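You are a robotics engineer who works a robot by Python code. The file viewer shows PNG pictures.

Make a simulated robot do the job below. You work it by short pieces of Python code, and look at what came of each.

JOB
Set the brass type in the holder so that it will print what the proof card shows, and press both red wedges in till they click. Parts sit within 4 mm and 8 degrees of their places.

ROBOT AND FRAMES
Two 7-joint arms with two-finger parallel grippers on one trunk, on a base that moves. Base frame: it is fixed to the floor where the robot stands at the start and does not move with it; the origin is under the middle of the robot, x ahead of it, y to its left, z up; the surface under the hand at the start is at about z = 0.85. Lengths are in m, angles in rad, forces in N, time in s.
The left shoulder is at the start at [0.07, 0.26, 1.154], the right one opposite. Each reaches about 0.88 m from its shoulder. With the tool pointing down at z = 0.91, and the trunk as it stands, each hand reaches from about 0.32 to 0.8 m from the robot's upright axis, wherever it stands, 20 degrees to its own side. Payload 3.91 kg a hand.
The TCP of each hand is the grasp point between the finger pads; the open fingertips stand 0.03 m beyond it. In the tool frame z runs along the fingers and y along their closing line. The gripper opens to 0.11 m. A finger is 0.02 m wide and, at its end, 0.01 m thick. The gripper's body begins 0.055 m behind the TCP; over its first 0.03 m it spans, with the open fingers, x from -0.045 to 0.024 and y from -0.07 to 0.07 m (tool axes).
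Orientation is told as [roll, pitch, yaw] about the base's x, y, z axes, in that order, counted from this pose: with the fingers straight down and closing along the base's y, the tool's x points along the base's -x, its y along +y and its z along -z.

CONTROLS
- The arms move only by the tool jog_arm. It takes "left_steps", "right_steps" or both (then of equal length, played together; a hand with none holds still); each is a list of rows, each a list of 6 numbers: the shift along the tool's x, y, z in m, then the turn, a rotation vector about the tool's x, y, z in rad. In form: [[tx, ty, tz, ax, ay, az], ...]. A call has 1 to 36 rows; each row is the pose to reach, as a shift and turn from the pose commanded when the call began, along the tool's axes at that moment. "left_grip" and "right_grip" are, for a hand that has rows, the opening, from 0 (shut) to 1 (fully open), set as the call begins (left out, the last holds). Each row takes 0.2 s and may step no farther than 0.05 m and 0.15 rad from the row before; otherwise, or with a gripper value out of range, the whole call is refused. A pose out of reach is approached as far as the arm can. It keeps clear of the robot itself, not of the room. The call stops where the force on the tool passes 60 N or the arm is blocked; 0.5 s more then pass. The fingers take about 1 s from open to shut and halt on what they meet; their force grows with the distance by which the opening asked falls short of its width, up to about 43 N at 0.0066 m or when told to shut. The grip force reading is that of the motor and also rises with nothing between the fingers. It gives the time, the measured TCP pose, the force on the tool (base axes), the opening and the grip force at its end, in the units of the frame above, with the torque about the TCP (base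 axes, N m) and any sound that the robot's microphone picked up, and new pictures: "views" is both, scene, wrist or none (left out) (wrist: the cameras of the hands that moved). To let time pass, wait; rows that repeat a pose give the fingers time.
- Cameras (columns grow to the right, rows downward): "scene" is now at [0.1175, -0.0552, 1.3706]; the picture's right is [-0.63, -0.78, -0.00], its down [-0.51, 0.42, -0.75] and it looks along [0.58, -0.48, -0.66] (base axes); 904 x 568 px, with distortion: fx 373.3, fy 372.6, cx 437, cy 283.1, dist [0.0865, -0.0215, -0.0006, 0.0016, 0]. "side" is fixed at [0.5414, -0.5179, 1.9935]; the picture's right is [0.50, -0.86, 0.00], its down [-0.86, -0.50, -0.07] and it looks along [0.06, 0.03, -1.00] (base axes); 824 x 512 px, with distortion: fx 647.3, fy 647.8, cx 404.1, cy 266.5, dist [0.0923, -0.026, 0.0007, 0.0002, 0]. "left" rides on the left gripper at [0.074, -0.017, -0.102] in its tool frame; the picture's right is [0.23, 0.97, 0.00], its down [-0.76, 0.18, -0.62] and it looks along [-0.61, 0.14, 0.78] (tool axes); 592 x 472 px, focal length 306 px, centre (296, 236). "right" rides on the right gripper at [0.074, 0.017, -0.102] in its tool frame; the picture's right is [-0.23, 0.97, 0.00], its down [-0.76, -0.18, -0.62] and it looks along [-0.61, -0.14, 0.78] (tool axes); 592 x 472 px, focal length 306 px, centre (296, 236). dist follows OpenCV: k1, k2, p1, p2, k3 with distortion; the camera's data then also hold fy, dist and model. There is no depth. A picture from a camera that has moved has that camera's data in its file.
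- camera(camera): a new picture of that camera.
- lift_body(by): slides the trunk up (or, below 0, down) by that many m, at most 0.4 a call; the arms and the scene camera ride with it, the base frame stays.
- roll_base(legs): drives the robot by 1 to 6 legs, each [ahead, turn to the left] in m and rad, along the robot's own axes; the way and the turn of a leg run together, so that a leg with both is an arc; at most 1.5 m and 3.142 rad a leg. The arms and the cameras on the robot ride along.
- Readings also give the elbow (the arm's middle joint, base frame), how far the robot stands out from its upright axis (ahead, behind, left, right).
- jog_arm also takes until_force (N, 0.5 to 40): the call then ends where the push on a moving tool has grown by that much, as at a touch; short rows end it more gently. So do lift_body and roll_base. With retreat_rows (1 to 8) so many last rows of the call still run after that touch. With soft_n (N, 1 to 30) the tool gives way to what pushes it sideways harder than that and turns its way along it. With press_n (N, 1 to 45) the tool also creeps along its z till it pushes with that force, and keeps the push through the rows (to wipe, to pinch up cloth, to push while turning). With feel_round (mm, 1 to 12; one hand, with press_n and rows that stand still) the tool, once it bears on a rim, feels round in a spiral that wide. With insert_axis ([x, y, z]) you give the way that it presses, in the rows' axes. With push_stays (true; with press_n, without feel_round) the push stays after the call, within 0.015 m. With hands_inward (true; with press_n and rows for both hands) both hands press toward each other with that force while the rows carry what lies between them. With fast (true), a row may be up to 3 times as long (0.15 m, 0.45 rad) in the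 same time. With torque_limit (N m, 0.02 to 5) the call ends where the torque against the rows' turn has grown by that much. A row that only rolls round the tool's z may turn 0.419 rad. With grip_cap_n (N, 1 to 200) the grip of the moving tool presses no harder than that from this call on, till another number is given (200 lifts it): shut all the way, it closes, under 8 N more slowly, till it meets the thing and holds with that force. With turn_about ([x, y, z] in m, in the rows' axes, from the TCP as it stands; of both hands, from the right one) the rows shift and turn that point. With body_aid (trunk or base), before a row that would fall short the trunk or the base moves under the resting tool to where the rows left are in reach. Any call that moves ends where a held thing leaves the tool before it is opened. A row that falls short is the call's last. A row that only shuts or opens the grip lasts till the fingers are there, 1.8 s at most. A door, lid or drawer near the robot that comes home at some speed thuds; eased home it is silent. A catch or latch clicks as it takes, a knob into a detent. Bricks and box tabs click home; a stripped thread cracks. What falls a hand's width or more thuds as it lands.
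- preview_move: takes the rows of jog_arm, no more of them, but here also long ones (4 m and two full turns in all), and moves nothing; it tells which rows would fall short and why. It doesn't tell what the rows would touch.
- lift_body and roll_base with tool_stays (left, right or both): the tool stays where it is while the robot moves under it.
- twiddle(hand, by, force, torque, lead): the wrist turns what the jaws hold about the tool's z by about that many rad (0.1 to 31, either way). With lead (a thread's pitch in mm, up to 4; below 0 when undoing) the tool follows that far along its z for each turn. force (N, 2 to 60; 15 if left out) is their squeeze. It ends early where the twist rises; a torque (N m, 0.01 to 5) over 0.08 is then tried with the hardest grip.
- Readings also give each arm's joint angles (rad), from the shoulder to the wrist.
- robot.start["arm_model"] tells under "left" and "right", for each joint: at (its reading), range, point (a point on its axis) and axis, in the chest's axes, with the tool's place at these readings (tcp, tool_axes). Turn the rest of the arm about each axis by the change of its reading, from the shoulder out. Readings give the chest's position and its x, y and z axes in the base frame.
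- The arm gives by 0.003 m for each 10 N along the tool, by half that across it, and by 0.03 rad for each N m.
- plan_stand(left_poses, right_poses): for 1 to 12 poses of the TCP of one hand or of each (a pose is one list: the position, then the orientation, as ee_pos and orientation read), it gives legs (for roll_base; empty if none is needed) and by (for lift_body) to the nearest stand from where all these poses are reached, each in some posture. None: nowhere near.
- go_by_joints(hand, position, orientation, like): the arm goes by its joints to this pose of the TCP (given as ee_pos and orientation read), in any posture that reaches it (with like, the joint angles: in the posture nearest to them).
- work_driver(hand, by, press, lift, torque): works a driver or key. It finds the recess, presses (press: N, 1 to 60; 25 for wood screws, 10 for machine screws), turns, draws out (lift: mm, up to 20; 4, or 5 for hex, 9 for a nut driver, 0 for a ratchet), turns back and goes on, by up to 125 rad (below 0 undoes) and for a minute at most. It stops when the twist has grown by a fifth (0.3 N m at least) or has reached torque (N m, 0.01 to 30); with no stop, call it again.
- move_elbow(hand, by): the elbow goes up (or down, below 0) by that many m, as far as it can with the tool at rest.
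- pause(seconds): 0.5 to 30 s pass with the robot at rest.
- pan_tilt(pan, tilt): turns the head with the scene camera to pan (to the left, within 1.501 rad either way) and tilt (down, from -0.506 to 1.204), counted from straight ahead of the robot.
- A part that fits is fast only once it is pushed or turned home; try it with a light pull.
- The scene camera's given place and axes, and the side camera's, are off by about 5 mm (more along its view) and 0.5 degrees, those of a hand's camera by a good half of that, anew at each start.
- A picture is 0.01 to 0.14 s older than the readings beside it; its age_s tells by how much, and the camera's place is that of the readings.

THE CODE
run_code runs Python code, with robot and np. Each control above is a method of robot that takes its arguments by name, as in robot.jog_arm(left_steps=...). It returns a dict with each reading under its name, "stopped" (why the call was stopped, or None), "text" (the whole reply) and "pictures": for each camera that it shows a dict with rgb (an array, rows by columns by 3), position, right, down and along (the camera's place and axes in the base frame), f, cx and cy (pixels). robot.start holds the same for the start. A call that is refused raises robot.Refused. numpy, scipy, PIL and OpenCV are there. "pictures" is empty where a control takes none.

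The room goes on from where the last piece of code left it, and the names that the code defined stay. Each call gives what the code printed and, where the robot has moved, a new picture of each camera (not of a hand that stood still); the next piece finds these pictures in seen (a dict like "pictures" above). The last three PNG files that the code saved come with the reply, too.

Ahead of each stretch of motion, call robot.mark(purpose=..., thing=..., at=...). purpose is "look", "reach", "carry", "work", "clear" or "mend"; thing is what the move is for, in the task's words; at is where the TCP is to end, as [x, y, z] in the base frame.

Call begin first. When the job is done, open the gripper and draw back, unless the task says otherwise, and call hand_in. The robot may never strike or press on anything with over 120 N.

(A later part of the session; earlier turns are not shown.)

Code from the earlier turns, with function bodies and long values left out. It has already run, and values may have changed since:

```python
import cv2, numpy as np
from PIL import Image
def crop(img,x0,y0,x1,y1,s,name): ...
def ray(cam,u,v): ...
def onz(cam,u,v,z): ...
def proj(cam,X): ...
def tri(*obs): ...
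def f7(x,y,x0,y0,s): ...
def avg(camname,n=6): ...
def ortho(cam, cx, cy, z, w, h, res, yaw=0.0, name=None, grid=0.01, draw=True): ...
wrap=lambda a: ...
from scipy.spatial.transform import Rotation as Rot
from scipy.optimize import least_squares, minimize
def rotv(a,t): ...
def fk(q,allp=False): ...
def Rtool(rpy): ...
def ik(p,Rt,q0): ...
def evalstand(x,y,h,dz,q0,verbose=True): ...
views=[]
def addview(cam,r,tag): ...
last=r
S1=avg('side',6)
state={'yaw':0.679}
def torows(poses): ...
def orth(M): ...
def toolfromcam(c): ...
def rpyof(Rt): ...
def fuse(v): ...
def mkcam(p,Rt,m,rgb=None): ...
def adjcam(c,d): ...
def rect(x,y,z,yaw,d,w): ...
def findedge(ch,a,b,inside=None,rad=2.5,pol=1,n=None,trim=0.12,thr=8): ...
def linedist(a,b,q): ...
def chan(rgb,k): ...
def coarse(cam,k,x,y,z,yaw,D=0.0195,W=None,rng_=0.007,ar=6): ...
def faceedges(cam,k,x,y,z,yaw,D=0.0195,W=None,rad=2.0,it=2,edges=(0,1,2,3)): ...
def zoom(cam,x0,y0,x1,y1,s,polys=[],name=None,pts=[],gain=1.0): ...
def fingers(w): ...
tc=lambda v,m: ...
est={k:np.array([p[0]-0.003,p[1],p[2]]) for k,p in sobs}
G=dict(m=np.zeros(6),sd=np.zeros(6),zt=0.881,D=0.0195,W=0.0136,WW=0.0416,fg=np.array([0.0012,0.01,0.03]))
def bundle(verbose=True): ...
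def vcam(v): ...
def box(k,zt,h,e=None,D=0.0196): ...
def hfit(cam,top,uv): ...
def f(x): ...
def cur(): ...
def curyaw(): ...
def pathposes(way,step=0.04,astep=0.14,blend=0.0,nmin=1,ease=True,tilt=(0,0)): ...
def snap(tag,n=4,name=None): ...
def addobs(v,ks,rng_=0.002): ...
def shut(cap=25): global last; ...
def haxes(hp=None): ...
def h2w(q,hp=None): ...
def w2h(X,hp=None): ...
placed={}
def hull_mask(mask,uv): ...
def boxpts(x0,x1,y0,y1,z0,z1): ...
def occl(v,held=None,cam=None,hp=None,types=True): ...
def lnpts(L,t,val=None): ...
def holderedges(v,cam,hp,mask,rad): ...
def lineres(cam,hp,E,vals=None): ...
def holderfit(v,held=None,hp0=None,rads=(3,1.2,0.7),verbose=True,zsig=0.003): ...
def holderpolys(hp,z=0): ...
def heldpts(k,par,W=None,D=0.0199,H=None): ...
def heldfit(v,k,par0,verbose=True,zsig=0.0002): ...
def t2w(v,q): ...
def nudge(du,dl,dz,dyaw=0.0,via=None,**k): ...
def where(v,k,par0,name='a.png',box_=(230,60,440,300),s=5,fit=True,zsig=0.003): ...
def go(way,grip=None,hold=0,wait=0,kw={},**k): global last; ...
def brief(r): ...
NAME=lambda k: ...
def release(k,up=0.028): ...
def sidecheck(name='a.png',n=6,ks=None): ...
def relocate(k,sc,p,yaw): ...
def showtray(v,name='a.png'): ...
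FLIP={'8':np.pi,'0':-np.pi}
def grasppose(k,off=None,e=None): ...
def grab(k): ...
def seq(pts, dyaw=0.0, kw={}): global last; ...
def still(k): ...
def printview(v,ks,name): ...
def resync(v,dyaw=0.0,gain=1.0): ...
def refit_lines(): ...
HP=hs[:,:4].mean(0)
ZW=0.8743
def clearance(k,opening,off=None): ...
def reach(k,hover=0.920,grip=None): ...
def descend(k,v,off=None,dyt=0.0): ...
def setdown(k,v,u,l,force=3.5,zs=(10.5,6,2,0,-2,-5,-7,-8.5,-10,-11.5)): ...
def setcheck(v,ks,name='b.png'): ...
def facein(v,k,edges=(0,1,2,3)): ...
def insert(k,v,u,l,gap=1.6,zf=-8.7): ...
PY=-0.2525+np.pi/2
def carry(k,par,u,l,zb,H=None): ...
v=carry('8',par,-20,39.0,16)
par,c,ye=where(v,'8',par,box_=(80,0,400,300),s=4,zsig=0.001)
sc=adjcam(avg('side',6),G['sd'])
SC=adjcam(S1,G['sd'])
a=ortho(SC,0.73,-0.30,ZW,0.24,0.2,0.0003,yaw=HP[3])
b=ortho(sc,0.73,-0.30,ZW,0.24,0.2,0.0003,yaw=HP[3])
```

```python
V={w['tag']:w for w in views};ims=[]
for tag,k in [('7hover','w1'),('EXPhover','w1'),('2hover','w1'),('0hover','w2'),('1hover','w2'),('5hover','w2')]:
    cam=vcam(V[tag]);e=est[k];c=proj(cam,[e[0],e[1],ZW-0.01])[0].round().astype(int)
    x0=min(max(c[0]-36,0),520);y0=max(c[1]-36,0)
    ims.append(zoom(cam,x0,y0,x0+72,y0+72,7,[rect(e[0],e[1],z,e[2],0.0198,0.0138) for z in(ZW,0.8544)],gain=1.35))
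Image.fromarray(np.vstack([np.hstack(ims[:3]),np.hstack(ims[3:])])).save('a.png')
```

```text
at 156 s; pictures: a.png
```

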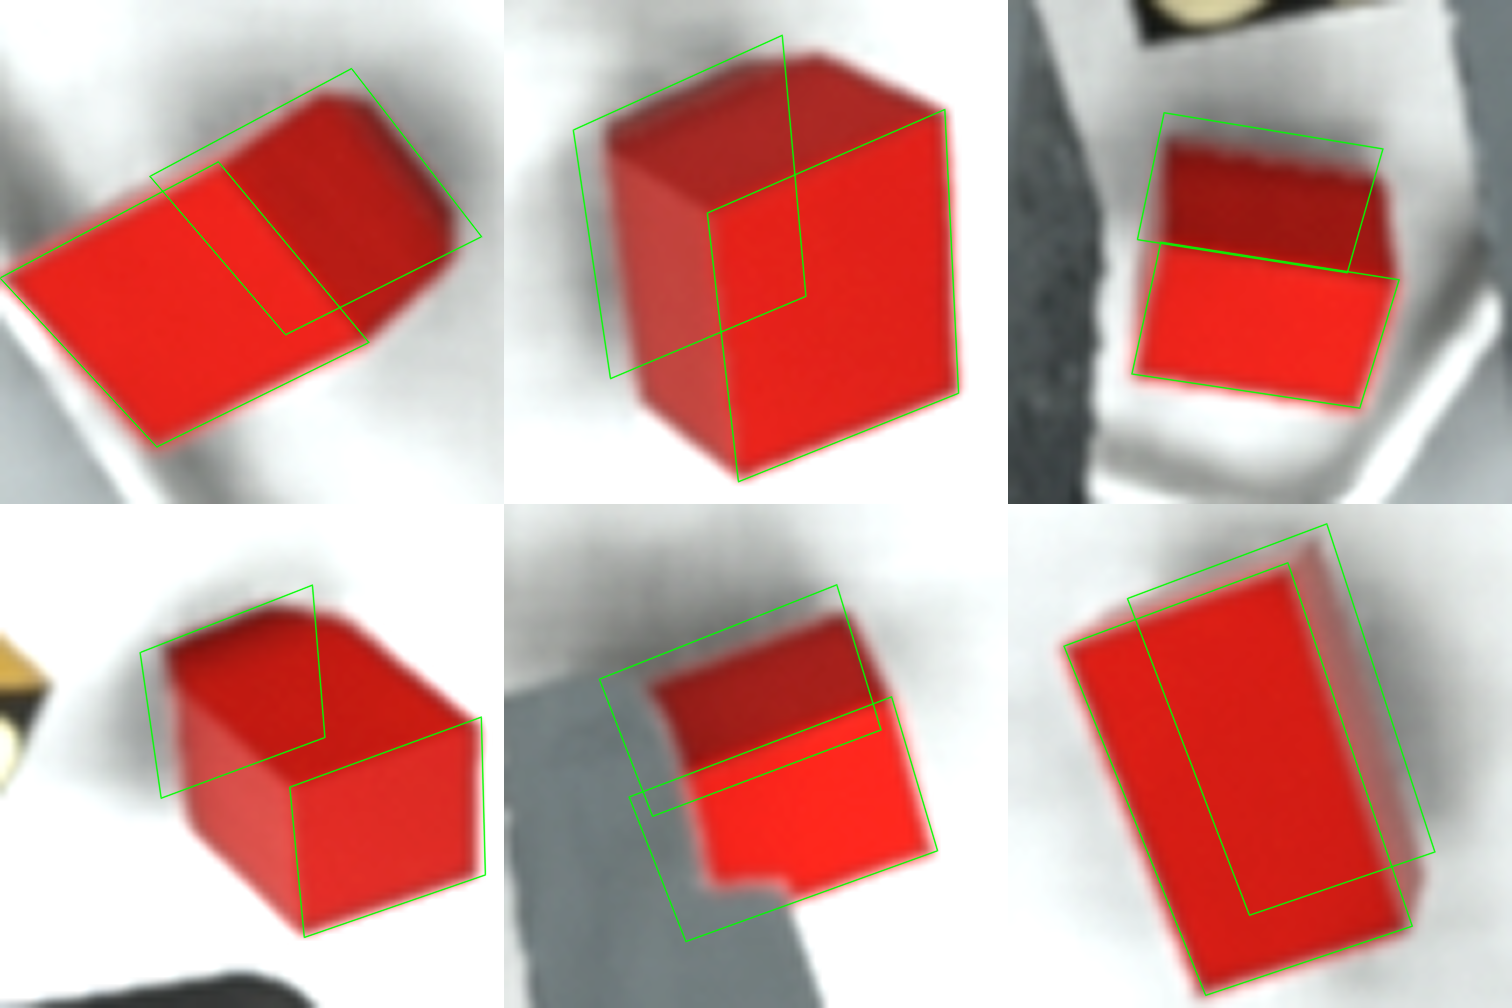

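```python
release('8');placed['8']=(-20,37.3)
v=snap('8left',3);setcheck(v,placed);facein(v,'4',(0,1,2));resync(v,0,0.6)
def grasppose(k,off=None,e=None):
    e=est[k] if e is None else e;off=(0.0 if len(k)==3 else 0.005) if off is None else off
    y=e[2]+np.pi/2+FLIP.get(k,0)
    return np.array([e[0]+off*np.cos(y),e[1]+off*np.sin(y),ZW+0.0215 if k[0]=='w' else G['zt']+0.0195]),y
lum=lambda rgb:rgb.astype(np.float32)@np.array([0.299,0.587,0.114],np.float32)
def wedgefit(cam,e,z=None):
    z=z or ZW;ch=lum(cam['rgb']);par=np.array([*e,0.0198,0.0138]);par0=par.copy()
    for rad in (3.5,1.25):
        uv=proj(cam,rect(par[0],par[1],z,*par[2:]))
        E=[findedge(ch,uv[i],uv[(i+1)%4],uv.mean(0),rad=rad,pol=0,thr=5) for i in range(4)]
        def f(p):
            uv=proj(cam,rect(p[0],p[1],z,*p[2:]))
            return np.concatenate([linedist(uv[i],uv[(i+1)%4],E[i]) for i in range(4)]+[(p-par0)*[10,10,1,100,100]])
        s=least_squares(f,par,loss='soft_l1',f_scale=0.2,x_scale=[1e-3,1e-3,0.05,1e-3,1e-3]);par=s.x
    print('wedge',par.round(4),'d',((par[:3]-e)*[1e3,1e3,57.3]).round(2),[len(a) for a in E]);return par
def wstill(k):
    sc=adjcam(avg('side',2),G['sd']);im=ortho(sc,*est[k][:2],ZW,0.008,0.014,0.001,yaw=est[k][2],grid=0).astype(float)
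    print(k,im.mean((0,1)).round(0));assert (im[...,0]-im[...,1]).min()>80,'moved?'
wstill('w2');print(clearance('w2',0.026))
v=reach('w2',0.917);pw=wedgefit(vcam(v),est['w2'])
zoom(vcam(v),220,100,400,230,7,[rect(pw[0],pw[1],ZW,*pw[2:])],'a.png');
```

```text
t 158.1 stop None pos [ 0.3989 -0.459   0.9485] rpy [ 0.    -0.001  1.318] F [-0.4, -0.3, 0.5] M [0.0, 0.01, -0.01] w 0.0262 gf 0.1 q [ 0.03  2.44 -2.1   2.3   0.31  0.2   0.58] chest 1.153
   rows 5 cmd [ 0.3995 -0.4594  0.9483] 1.319
   fused [ 0.3995 -0.4586  0.9485] [ 0.0001 -0.0002  1.3182]
  set 4 u,l [20.22 -5.05] yaw -0.1 D,W [19.7 13.8] left edge 1.85 [22, 28, 22, 0]
w2 [194.  30.  20.]
{}
t 161.3 stop None pos [ 0.7738 -0.3121  0.9165] rpy [0.003 0.001 1.809] F [0.2, -0.3, 0.1] M [0.01, -0.01, 0.0] w 0.0262 gf 0.1 q [-0.56  2.33 -0.72  1.64 -0.14  0.56  0.92] chest 1.1533
   rows 13 cmd [ 0.7767 -0.3111  0.917 ] 1.807
   fused [ 0.7748 -0.3116  0.9164] [0.0034 0.0016 1.8089]
wedge [ 0.7772 -0.316   0.2212  0.0197  0.0138] d [-0.64  0.02 -0.89] [16, 0, 16, 25]
at 161 s; pictures: scene, right, side, b.png, a.png
```

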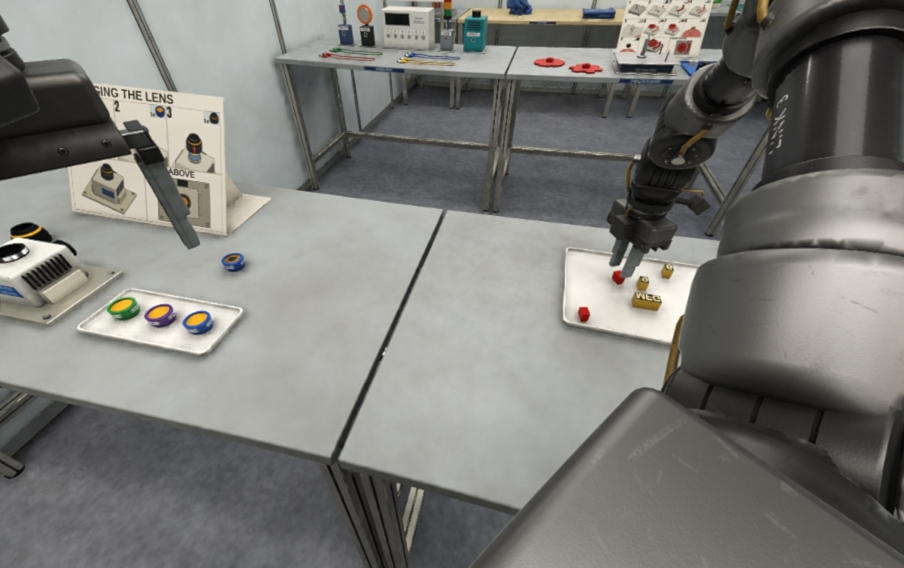

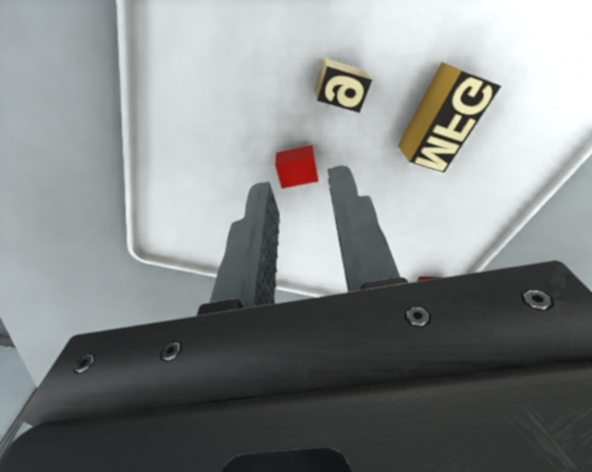

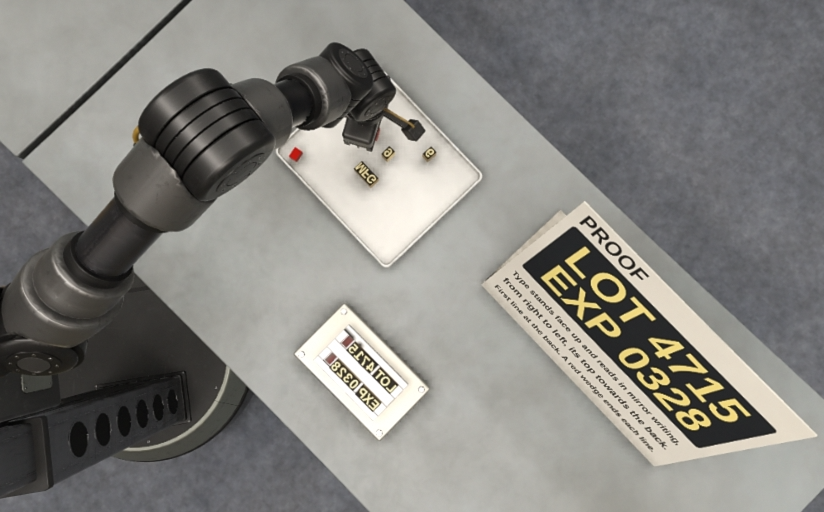

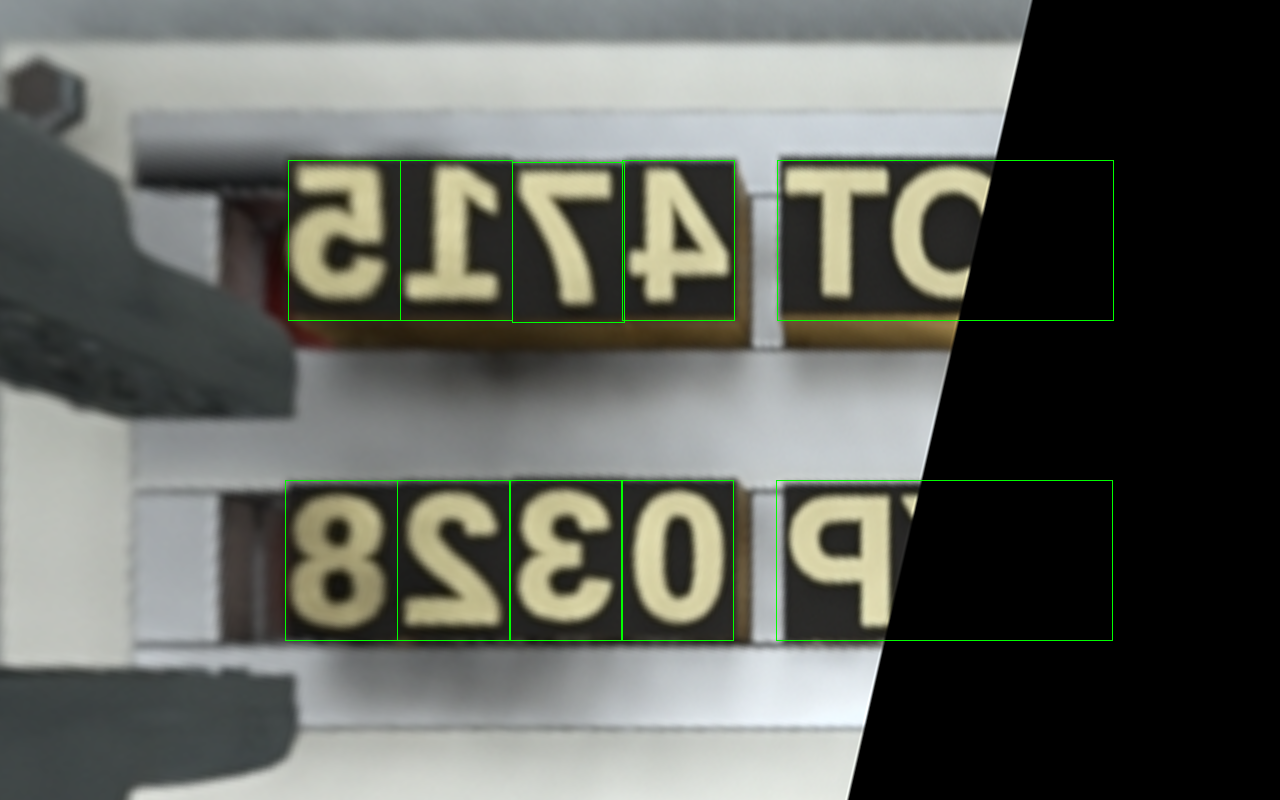

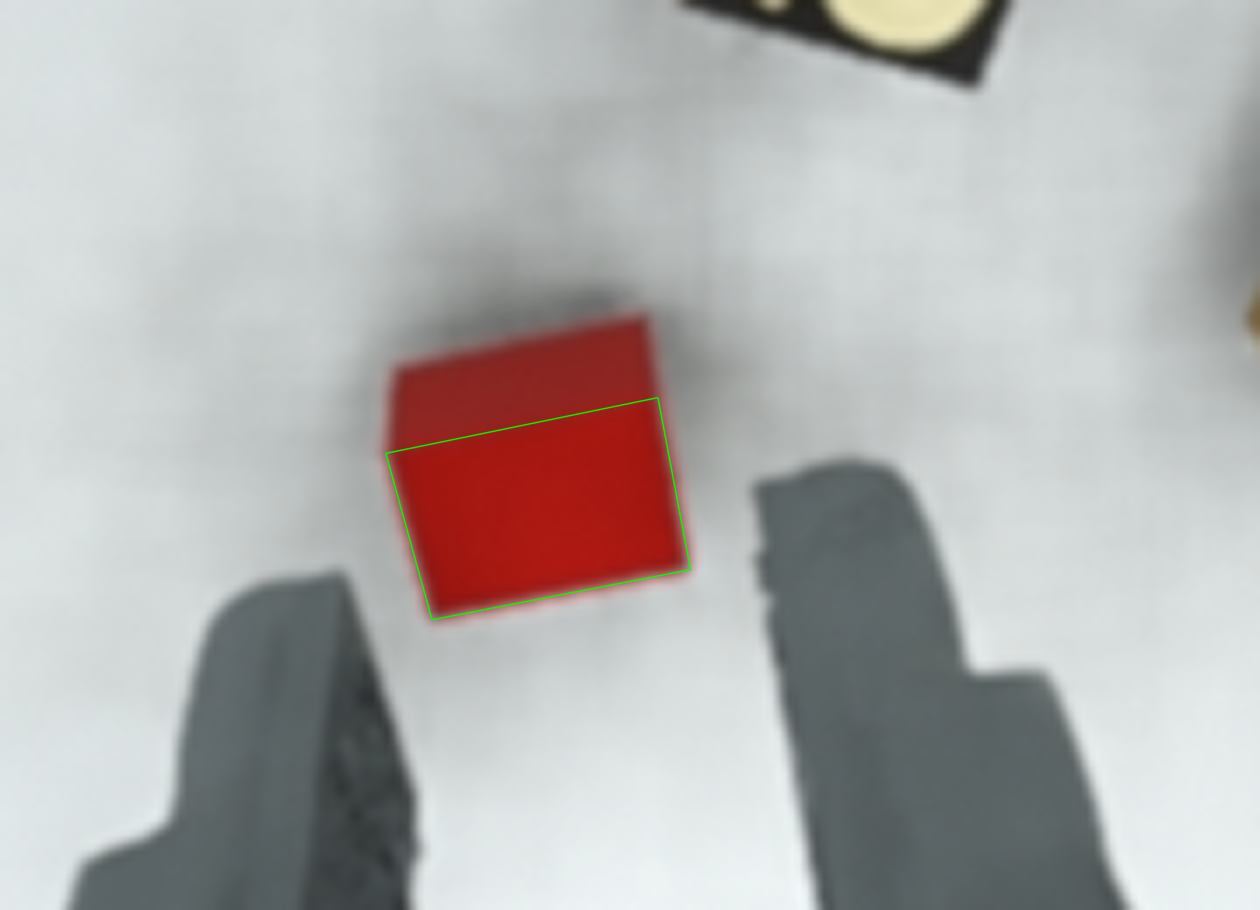

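```python
addobs(v,['6','MFG']);bundle(False);print(v['dv'].round(4))
def wdescend(k,v,off=0.0053):
    pw=wedgefit(vcam(v),est[k]);dv=v.get('dv',np.zeros(6));p=v['p']+dv[:3];Rv=Rot.from_rotvec(dv[3:]).as_matrix()@v['R']
    assert np.linalg.norm(pw[:2]-est[k][:2])<0.003
    g,y=grasppose(k,off,e=pw[:3]);d=g-p;dy=wrap(y-rpyof(Rv)[2]);print('correction',(d*1e3).round(1),round(dy,3))
    state['p']=p.copy();t=p+d;y=curyaw()+dy
    go([(t+[0,0,0.014],y),(t,y)],step=0.02,blend=0.004)
def wheld(v,k,par0,Hs=0.0165):
    c=tc(v,G['m']);ch=lum(v['rgb']);par=np.r_[par0,Hs];p0=par.copy()
    for rad in (4,1.25):
        uv=proj(c,heldpts(k,par[:5],W=0.0138,D=0.0198,H=par[5]));ct=uv[:6].mean(0)
        E=[(i,j,findedge(ch,uv[i],uv[j],ct,rad=rad,pol=1)) for i,j in[(2,3),(4,5),(0,4),(1,5)]]
        def fr(p,sep=False):
            uv=proj(c,heldpts(k,p[:5],W=0.0138,D=0.0198,H=p[5]));r_=[linedist(uv[i],uv[j],q) for i,j,q in E]
            return r_ if sep else np.concatenate([a/(0.2*np.sqrt(max(1,len(a)))) for a in r_]+[(p-p0)/[0.003,0.0003,0.0003,0.01,0.005,0.002]])
        par=least_squares(fr,par,loss='soft_l1',f_scale=0.5,x_scale=[1e-3]*3+[.05]*2+[1e-3]).x
    print('held',k,(par*[1e3,1e3,1e3,57.3,57.3,1e3]).round(2),[(len(a),round(float(np.median(a)),2) if len(a) else 0) for a in fr(par,True)]);return par[:5]
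wdescend('w2',v);shut(200);v=snap('w2grip');assert 0.016<last['right_grip_width']<0.0205
addobs(v,['6','MFG']);bundle(False)
HT=0.020
parW=wheld(v,'w2',[0.005,-0.00017,v['p'][2]+v['dv'][2]-ZW,0,0])
q=heldpts('w2',parW);zoom(tc(v,G['m']),250,130,360,230,9,[q[:4],q[4:]],'b.png',gain=1.2)
v=carry('w2',parW,20,51.7,15.5)
par,c,ye=where(v,'w2',parW,box_=(200,0,450,250),s=4.5,fit=False,zsig=0.001);facein(v,'5',(0,2,3));facein(v,'4',(0,1,2))
```

```text
w2hover 6 78 [ 0.7577 -0.3555 -0.2533  0.0197  0.0137] d [-0.85 -0.2   0.1 ] [23, 30, 23, 29] 0.07
   w2hover MFG 48 [ 0.7067 -0.3403  2.8533  0.0197  0.0423] d [-0.97 -0.07  0.01] [30, 24, 30, 28] 0.13
[ 0.0007  0.0003 -0.0005 -0.     -0.0001  0.0002]
wedge [ 0.7779 -0.3159  0.2212  0.0197  0.0138] d [ 0.04  0.02 -0.89] [16, 0, 16, 25]
correction [  1.3   0.6 -20.2] -0.017
t 162.4 stop None pos [ 0.7759 -0.3111  0.8954] rpy [0.001 0.001 1.79 ] F [1.0, 0.0, 0.0] M [-0.01, 0.02, 0.05] w 0.0262 gf 0.1 q [-0.6   2.3  -0.68  1.62 -0.15  0.53  0.93] chest 1.1532
   rows 4 cmd [ 0.7767 -0.3108  0.8958] 1.79
t 163.2 stop None pos [ 0.7761 -0.3112  0.8952] rpy [ 0.001 -0.001  1.79 ] F [-0.7, -0.1, -0.3] M [-0.05, -0.02, -0.03] w 0.0189 gf 43.3 q [-0.6   2.3  -0.68  1.62 -0.15  0.53  0.93] chest 1.1533
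   EXTRA {'right_mean force': [-0.02, 0.01, -0.24]}
   fused [ 0.7773 -0.3112  0.8958] [0.0008 0.0013 1.7907]
   w2grip 6 85 [ 0.7581 -0.3554 -0.253   0.0196  0.0136] d [-0.43 -0.12  0.09] [26, 30, 26, 30] 0.07
   w2grip MFG 50 [ 0.7075 -0.3404  2.8548  0.0196  0.0419] d [-0.15 -0.18  0.11] [30, 26, 30, 30] 0.14
held w2 [ 4.41 -0.21 22.12 -0.15 -0.01 15.21] [(27, 0.04), (27, 0.01), (10, 0.16), (7, -0.19)]
every row is in reach
t 166.3 stop None pos [ 0.4416 -0.4568  0.9467] rpy [-0.002  0.002  1.322] F [0.5, -1.4, -0.3] M [-0.02, 0.0, -0.02] w 0.0189 gf 42.7 q [ 0.23  2.51 -1.86  2.25 -0.06  0.22  0.68] chest 1.1527
   rows 13 cmd [ 0.4419 -0.4568  0.9448] 1.318
   fused [ 0.4429 -0.4567  0.9463] [-0.0019  0.0013  1.3228]
holder [ 0.408  -0.5062  0.8878 -0.2581] d [-0.47 -0.17  0.56 -2.28]
   {'A': (17, -0.03), 'Dv': (2, -0.09), 'Ev': (2, -0.01), 'Es': (1, 0.08), 'F': (18, 0.02), 'K': (4, 0.45), 'L': (6, -0.07)}
bottom centre u,l,z [21.37 52.31 16.4 ] top [21.33 52.33 36.4 ] yaw 0.0127
  set 5 u,l [19.69 37.7 ] yaw -0.0 D,W [20.8 13.8] left edge 44.6 [17, 0, 18, 8]
  set 4 u,l [19.55 -4.49] yaw 0.0 D,W [20.6 13.8] left edge 2.4 [26, 26, 26, 0]
at 166 s; pictures: scene, right, side, b.png, a.png
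```

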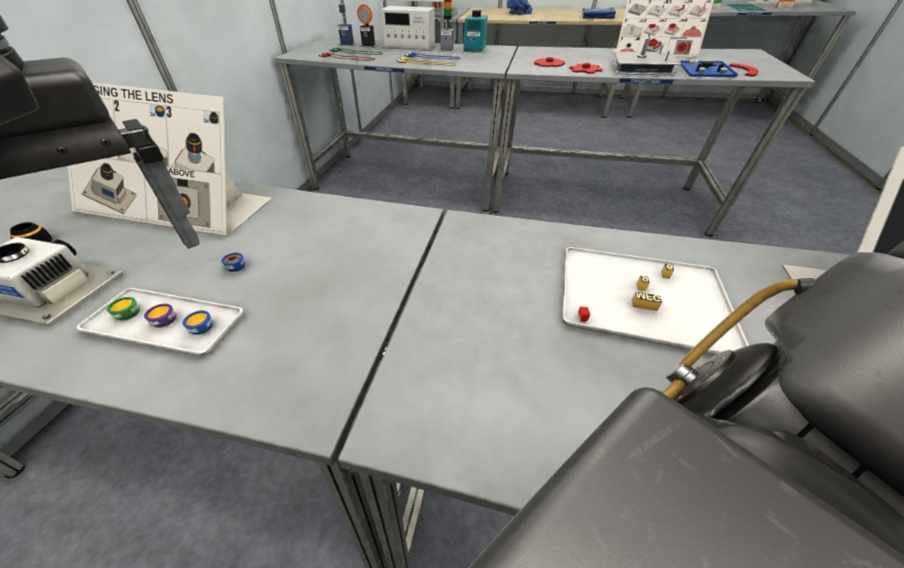

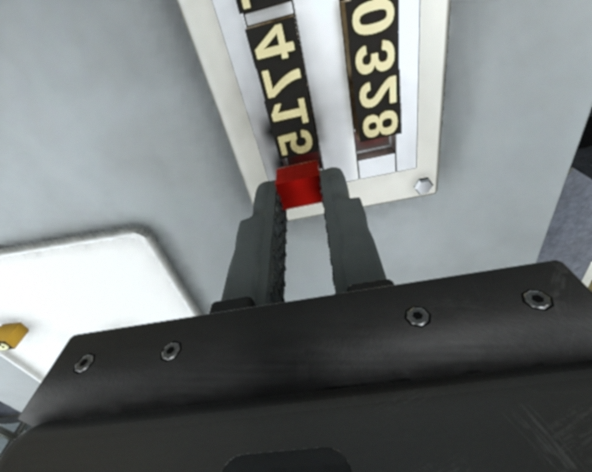

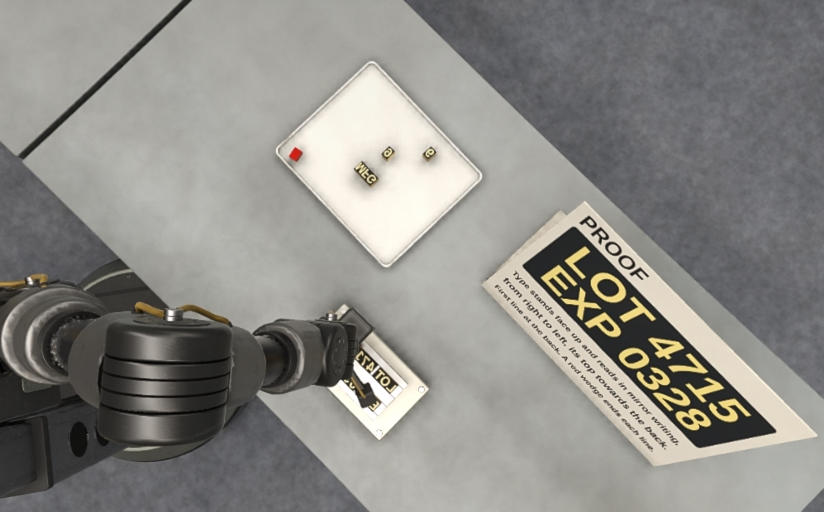

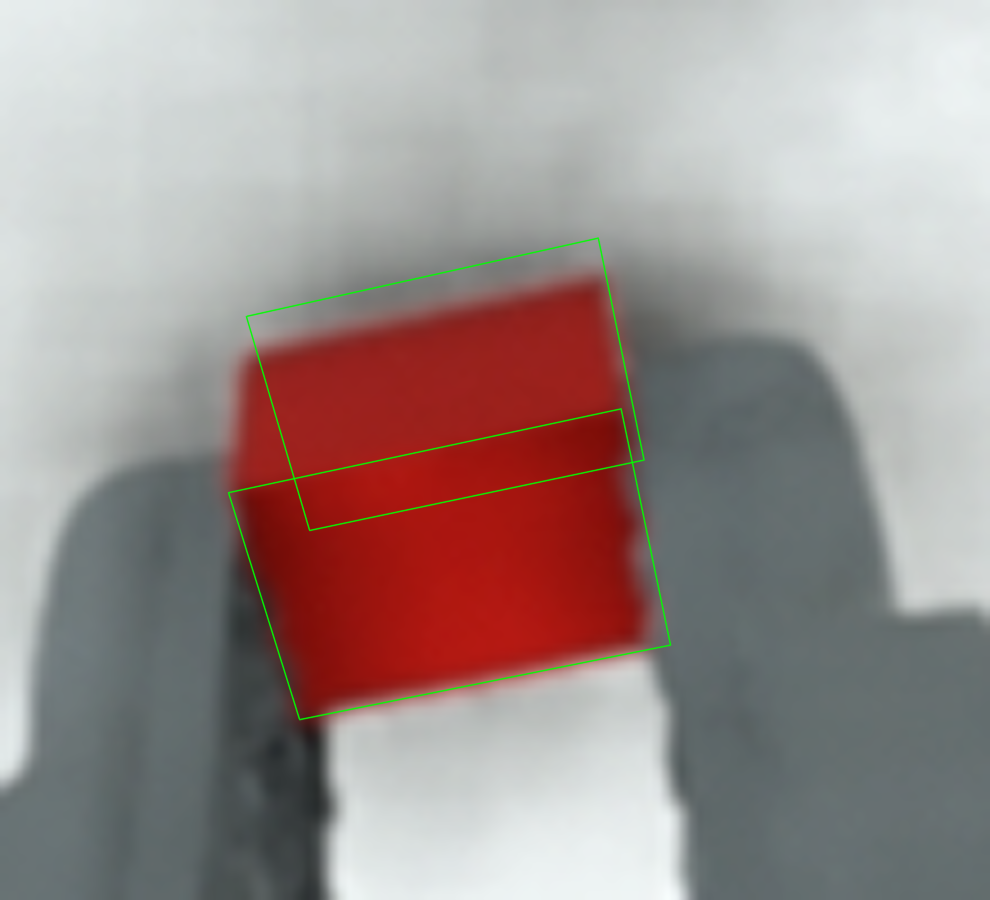

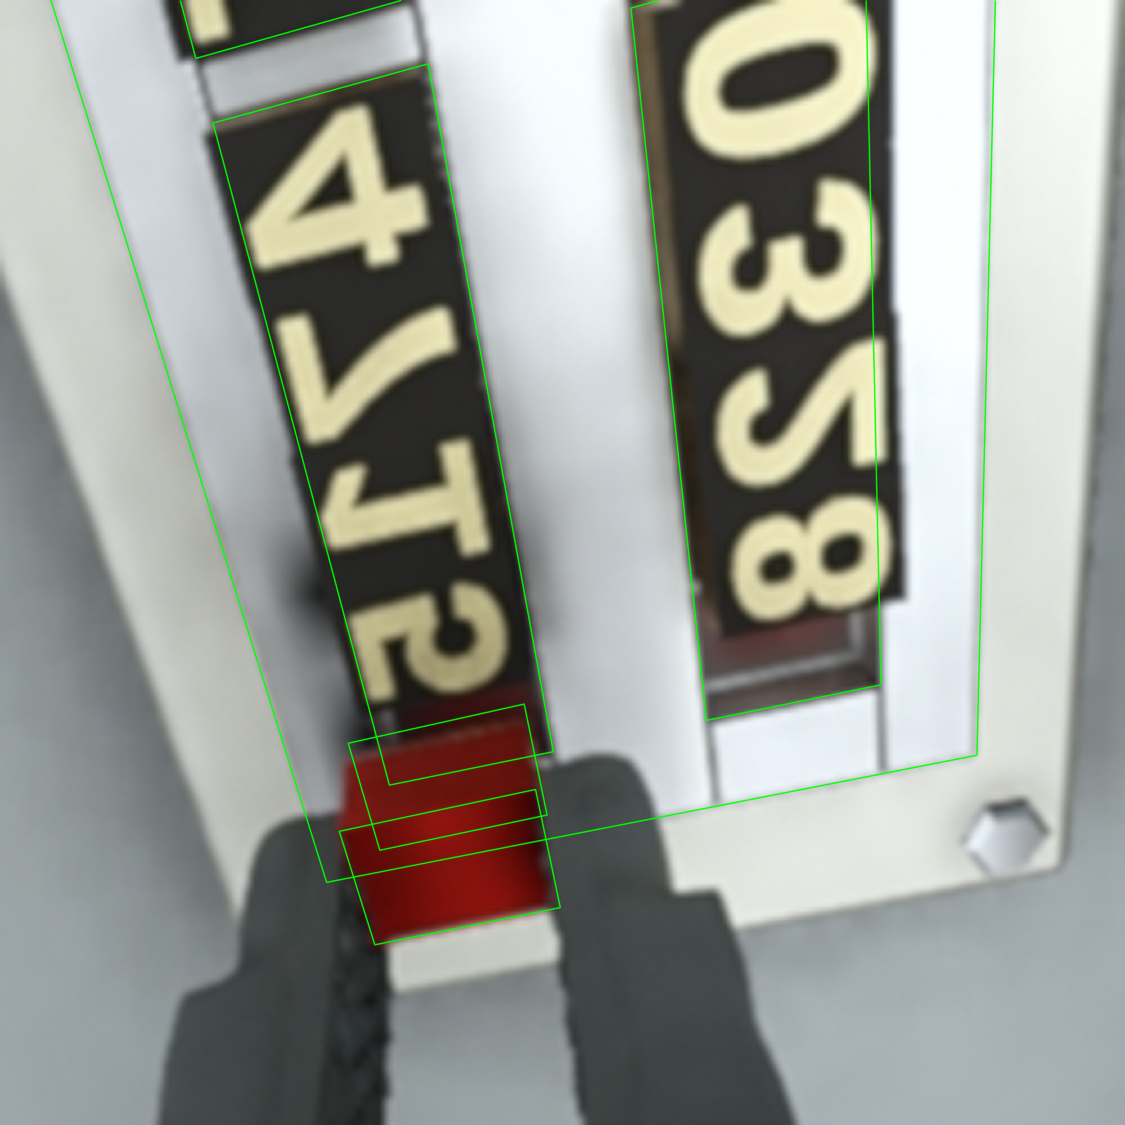

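```python
v2=setdown('w2',v,19.75,52.0,force=5,zs=(12.5,10,7,3,0,-2,-4,-5.5,-7,-8.5,-10,-11.5))
print([l for l in last['text'].split('\n') if 'sound' in l or 'click' in l])
```

```text
t 169.5 stop stopped in row 13 (right hand): the force on the tool changed by as much as was asked; the commanded pose now lies on the row's line, as far along as the tool got pos [ 0.4427 -0.4558  0.9213] rpy [ 0.003 -0.001  1.312] F [1.8, 4.5, -1.5] M [0.03, 0.11, -0.02] w 0.0189 gf 43.4 q [ 0.26  2.44 -1.88  2.25 -0.06  0.16  0.69] chest 1.1532
   EXTRA {'heard': 'snap'}
   fused [ 0.4428 -0.4557  0.9211] [0.0021 0.0004 1.3128]
holder [ 0.4087 -0.5064  0.8882 -0.2596] d [ 0.21 -0.39  1.01 -3.77]
   {'A': (16, -0.01), 'Ev': (2, -0.02), 'Es': (1, 0.05), 'F': (18, -0.0), 'K': (3, 0.47), 'L': (8, -0.01)}
bottom centre u,l,z [19.98 53.34 -9.28] top [20.03 53.35 10.72] yaw 0.0042
[]
at 170 s; pictures: scene, right, side, a.png
```

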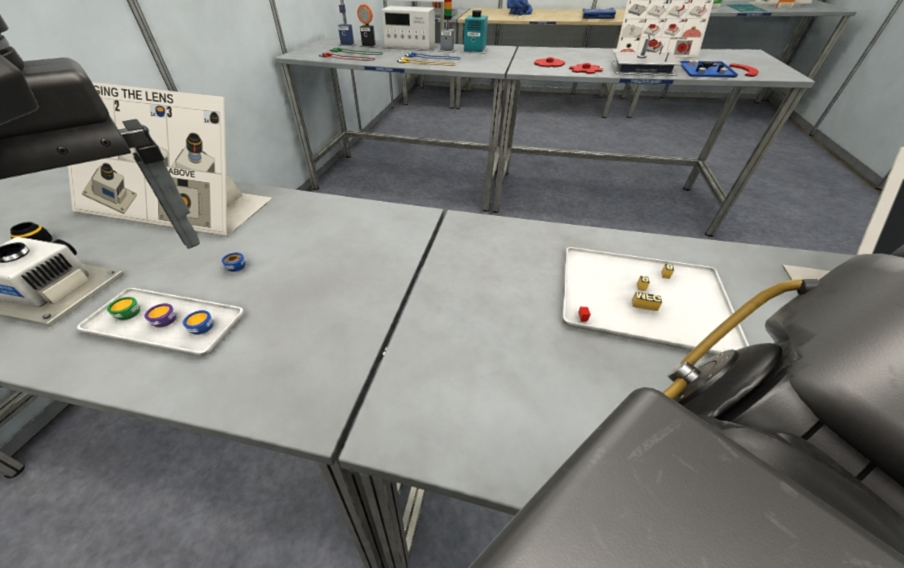

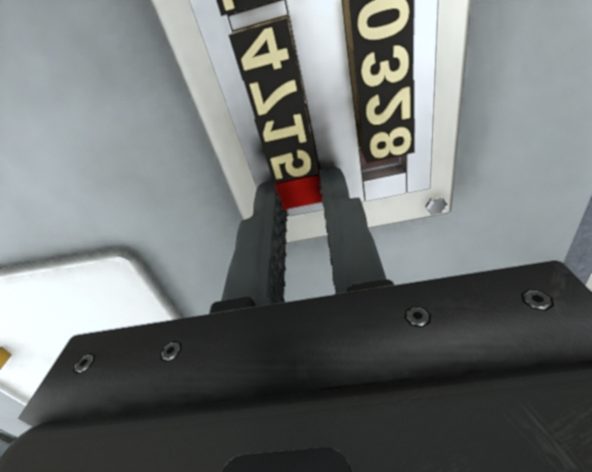

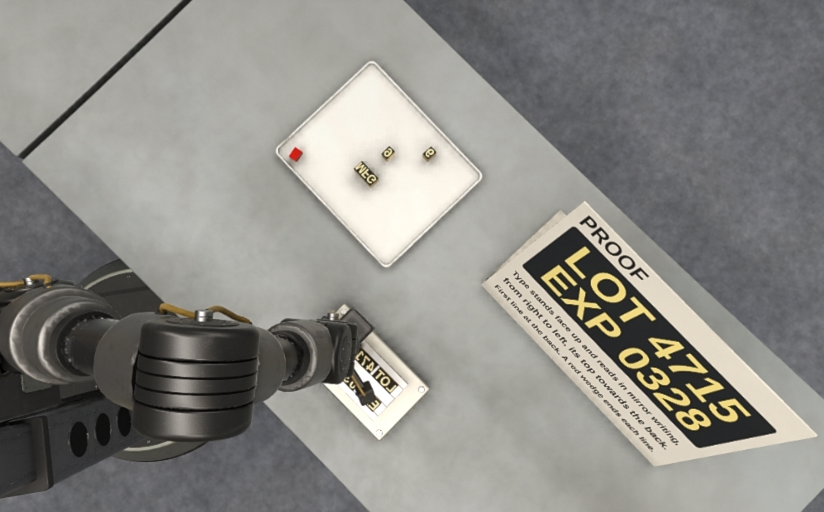

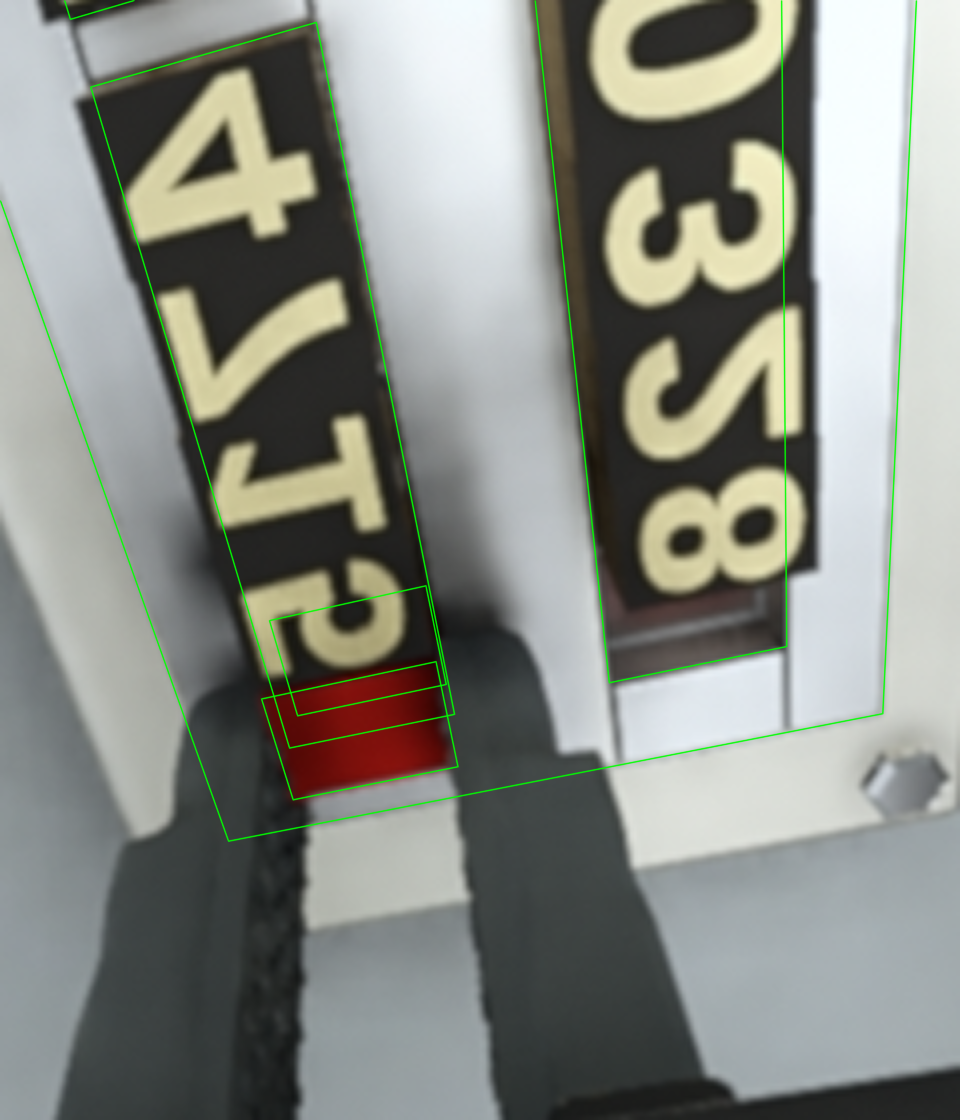

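```python
def pull(k,par,dl=0.6,up=1.5):
    robot.mark(purpose='work',thing='red wedge',at=[round(float(a),4) for a in state['p']+[0,0,up*1e-3]])
    seq([(0,dl,up/2)]+[(0,dl,up)]*4)
    v3=snap(k+'pull');where(v3,k,par,box_=(130,10,450,290),s=4,fit=False);return v3
v3=pull('w2',parW)
```

```text
t 170.6 stop None pos [ 0.4426 -0.4558  0.9213] rpy [ 0.003 -0.001  1.312] F [2.3, 3.1, -3.0] M [0.07, 0.04, 0.0] w 0.0189 gf 42.9 q [ 0.26  2.44 -1.88  2.25 -0.06  0.16  0.69] chest 1.1526
   EXTRA {'right_mean force': [1.94, 2.84, -4.3]}
   fused [ 0.4427 -0.4557  0.9211] [0.0019 0.0003 1.3129]
holder [ 0.4087 -0.5064  0.8882 -0.2585] d [ 0.19 -0.39  1.01 -2.63]
   {'A': (16, -0.0), 'Ev': (2, 0.01), 'Es': (1, 0.07), 'F': (18, -0.02), 'K': (3, 0.5), 'L': (7, -0.03)}
bottom centre u,l,z [20.   53.32 -9.26] top [20.04 53.32 10.74] yaw 0.0031
at 171 s; pictures: scene, side, a.png
```

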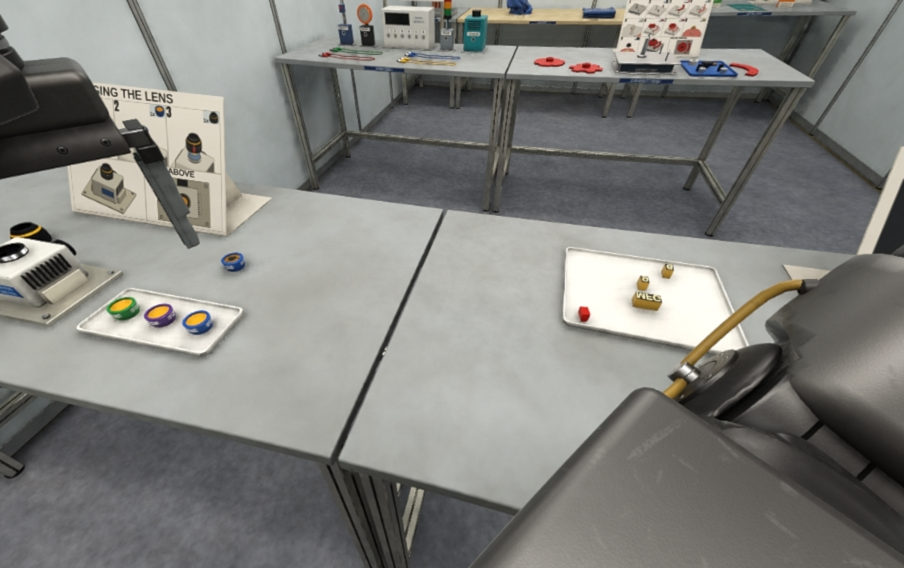

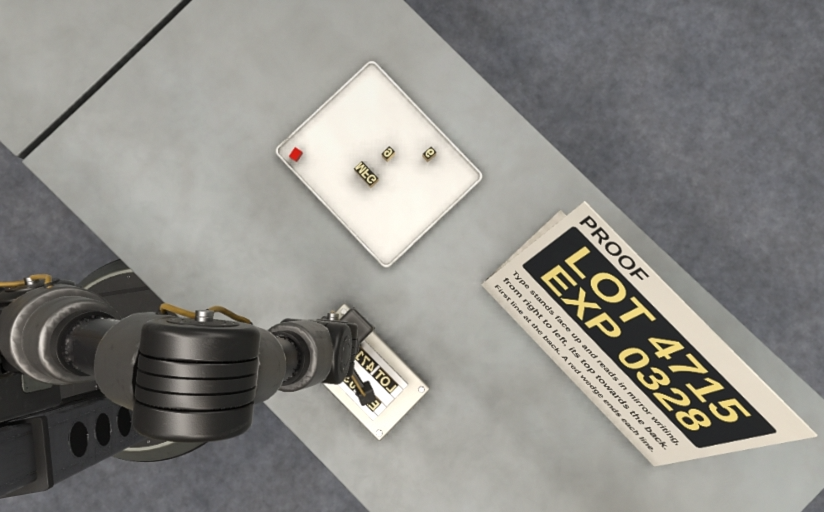

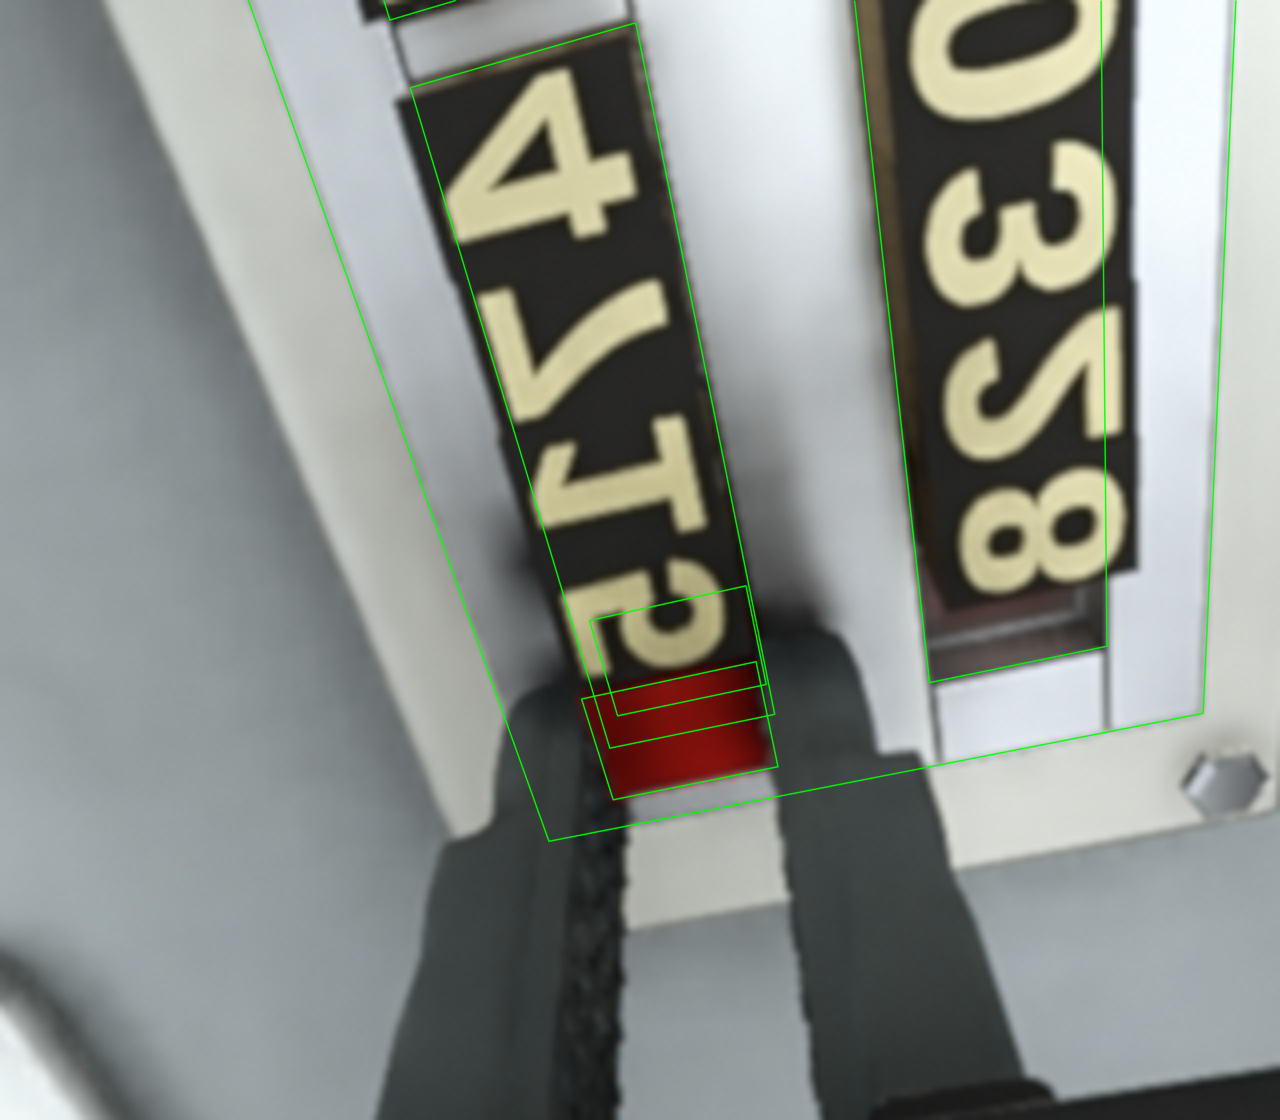

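```python
release('w2');placed['w2']=(20,52.6)
v=snap('w2left',3);setcheck(v,placed);resync(v,0,0.6)
wstill('w1');print(clearance('w1',0.026))
v=reach('w1',0.917);pw=wedgefit(vcam(v),est['w1'])
zoom(vcam(v),220,100,400,230,7,[rect(pw[0],pw[1],ZW,*pw[2:])],'a.png');
```

```text
t 172.8 stop None pos [ 0.4425 -0.4563  0.9492] rpy [0.003 0.001 1.312] F [-0.1, 0.3, -0.5] M [-0.02, 0.01, 0.0] w 0.0266 gf 0.0 q [ 0.23  2.52 -1.86  2.26 -0.06  0.23  0.69] chest 1.1534
   rows 5 cmd [ 0.4404 -0.4561  0.9487] 1.31
   fused [ 0.4424 -0.4559  0.9503] [0.0012 0.0008 1.3132]
w1 [205.  32.  22.]
{}
t 175.4 stop None pos [ 0.6729 -0.2121  0.9177] rpy [0.   0.   1.51] F [-1.4, 0.0, -0.2] M [-0.02, 0.01, -0.02] w 0.0266 gf 0.0 q [-0.3   2.26 -0.46  2.12 -0.57  0.22  1.34] chest 1.1536
   rows 11 cmd [ 0.676  -0.2109  0.917 ] 1.512
   fused [ 0.6742 -0.2112  0.9176] [-0.0003 -0.0004  1.5113]
wedge [ 0.6746 -0.2141 -0.0661  0.0198  0.0138] d [-1.06  1.76 -0.4 ] [16, 8, 16, 24]
at 175 s; pictures: scene, right, side, b.png, a.png
```

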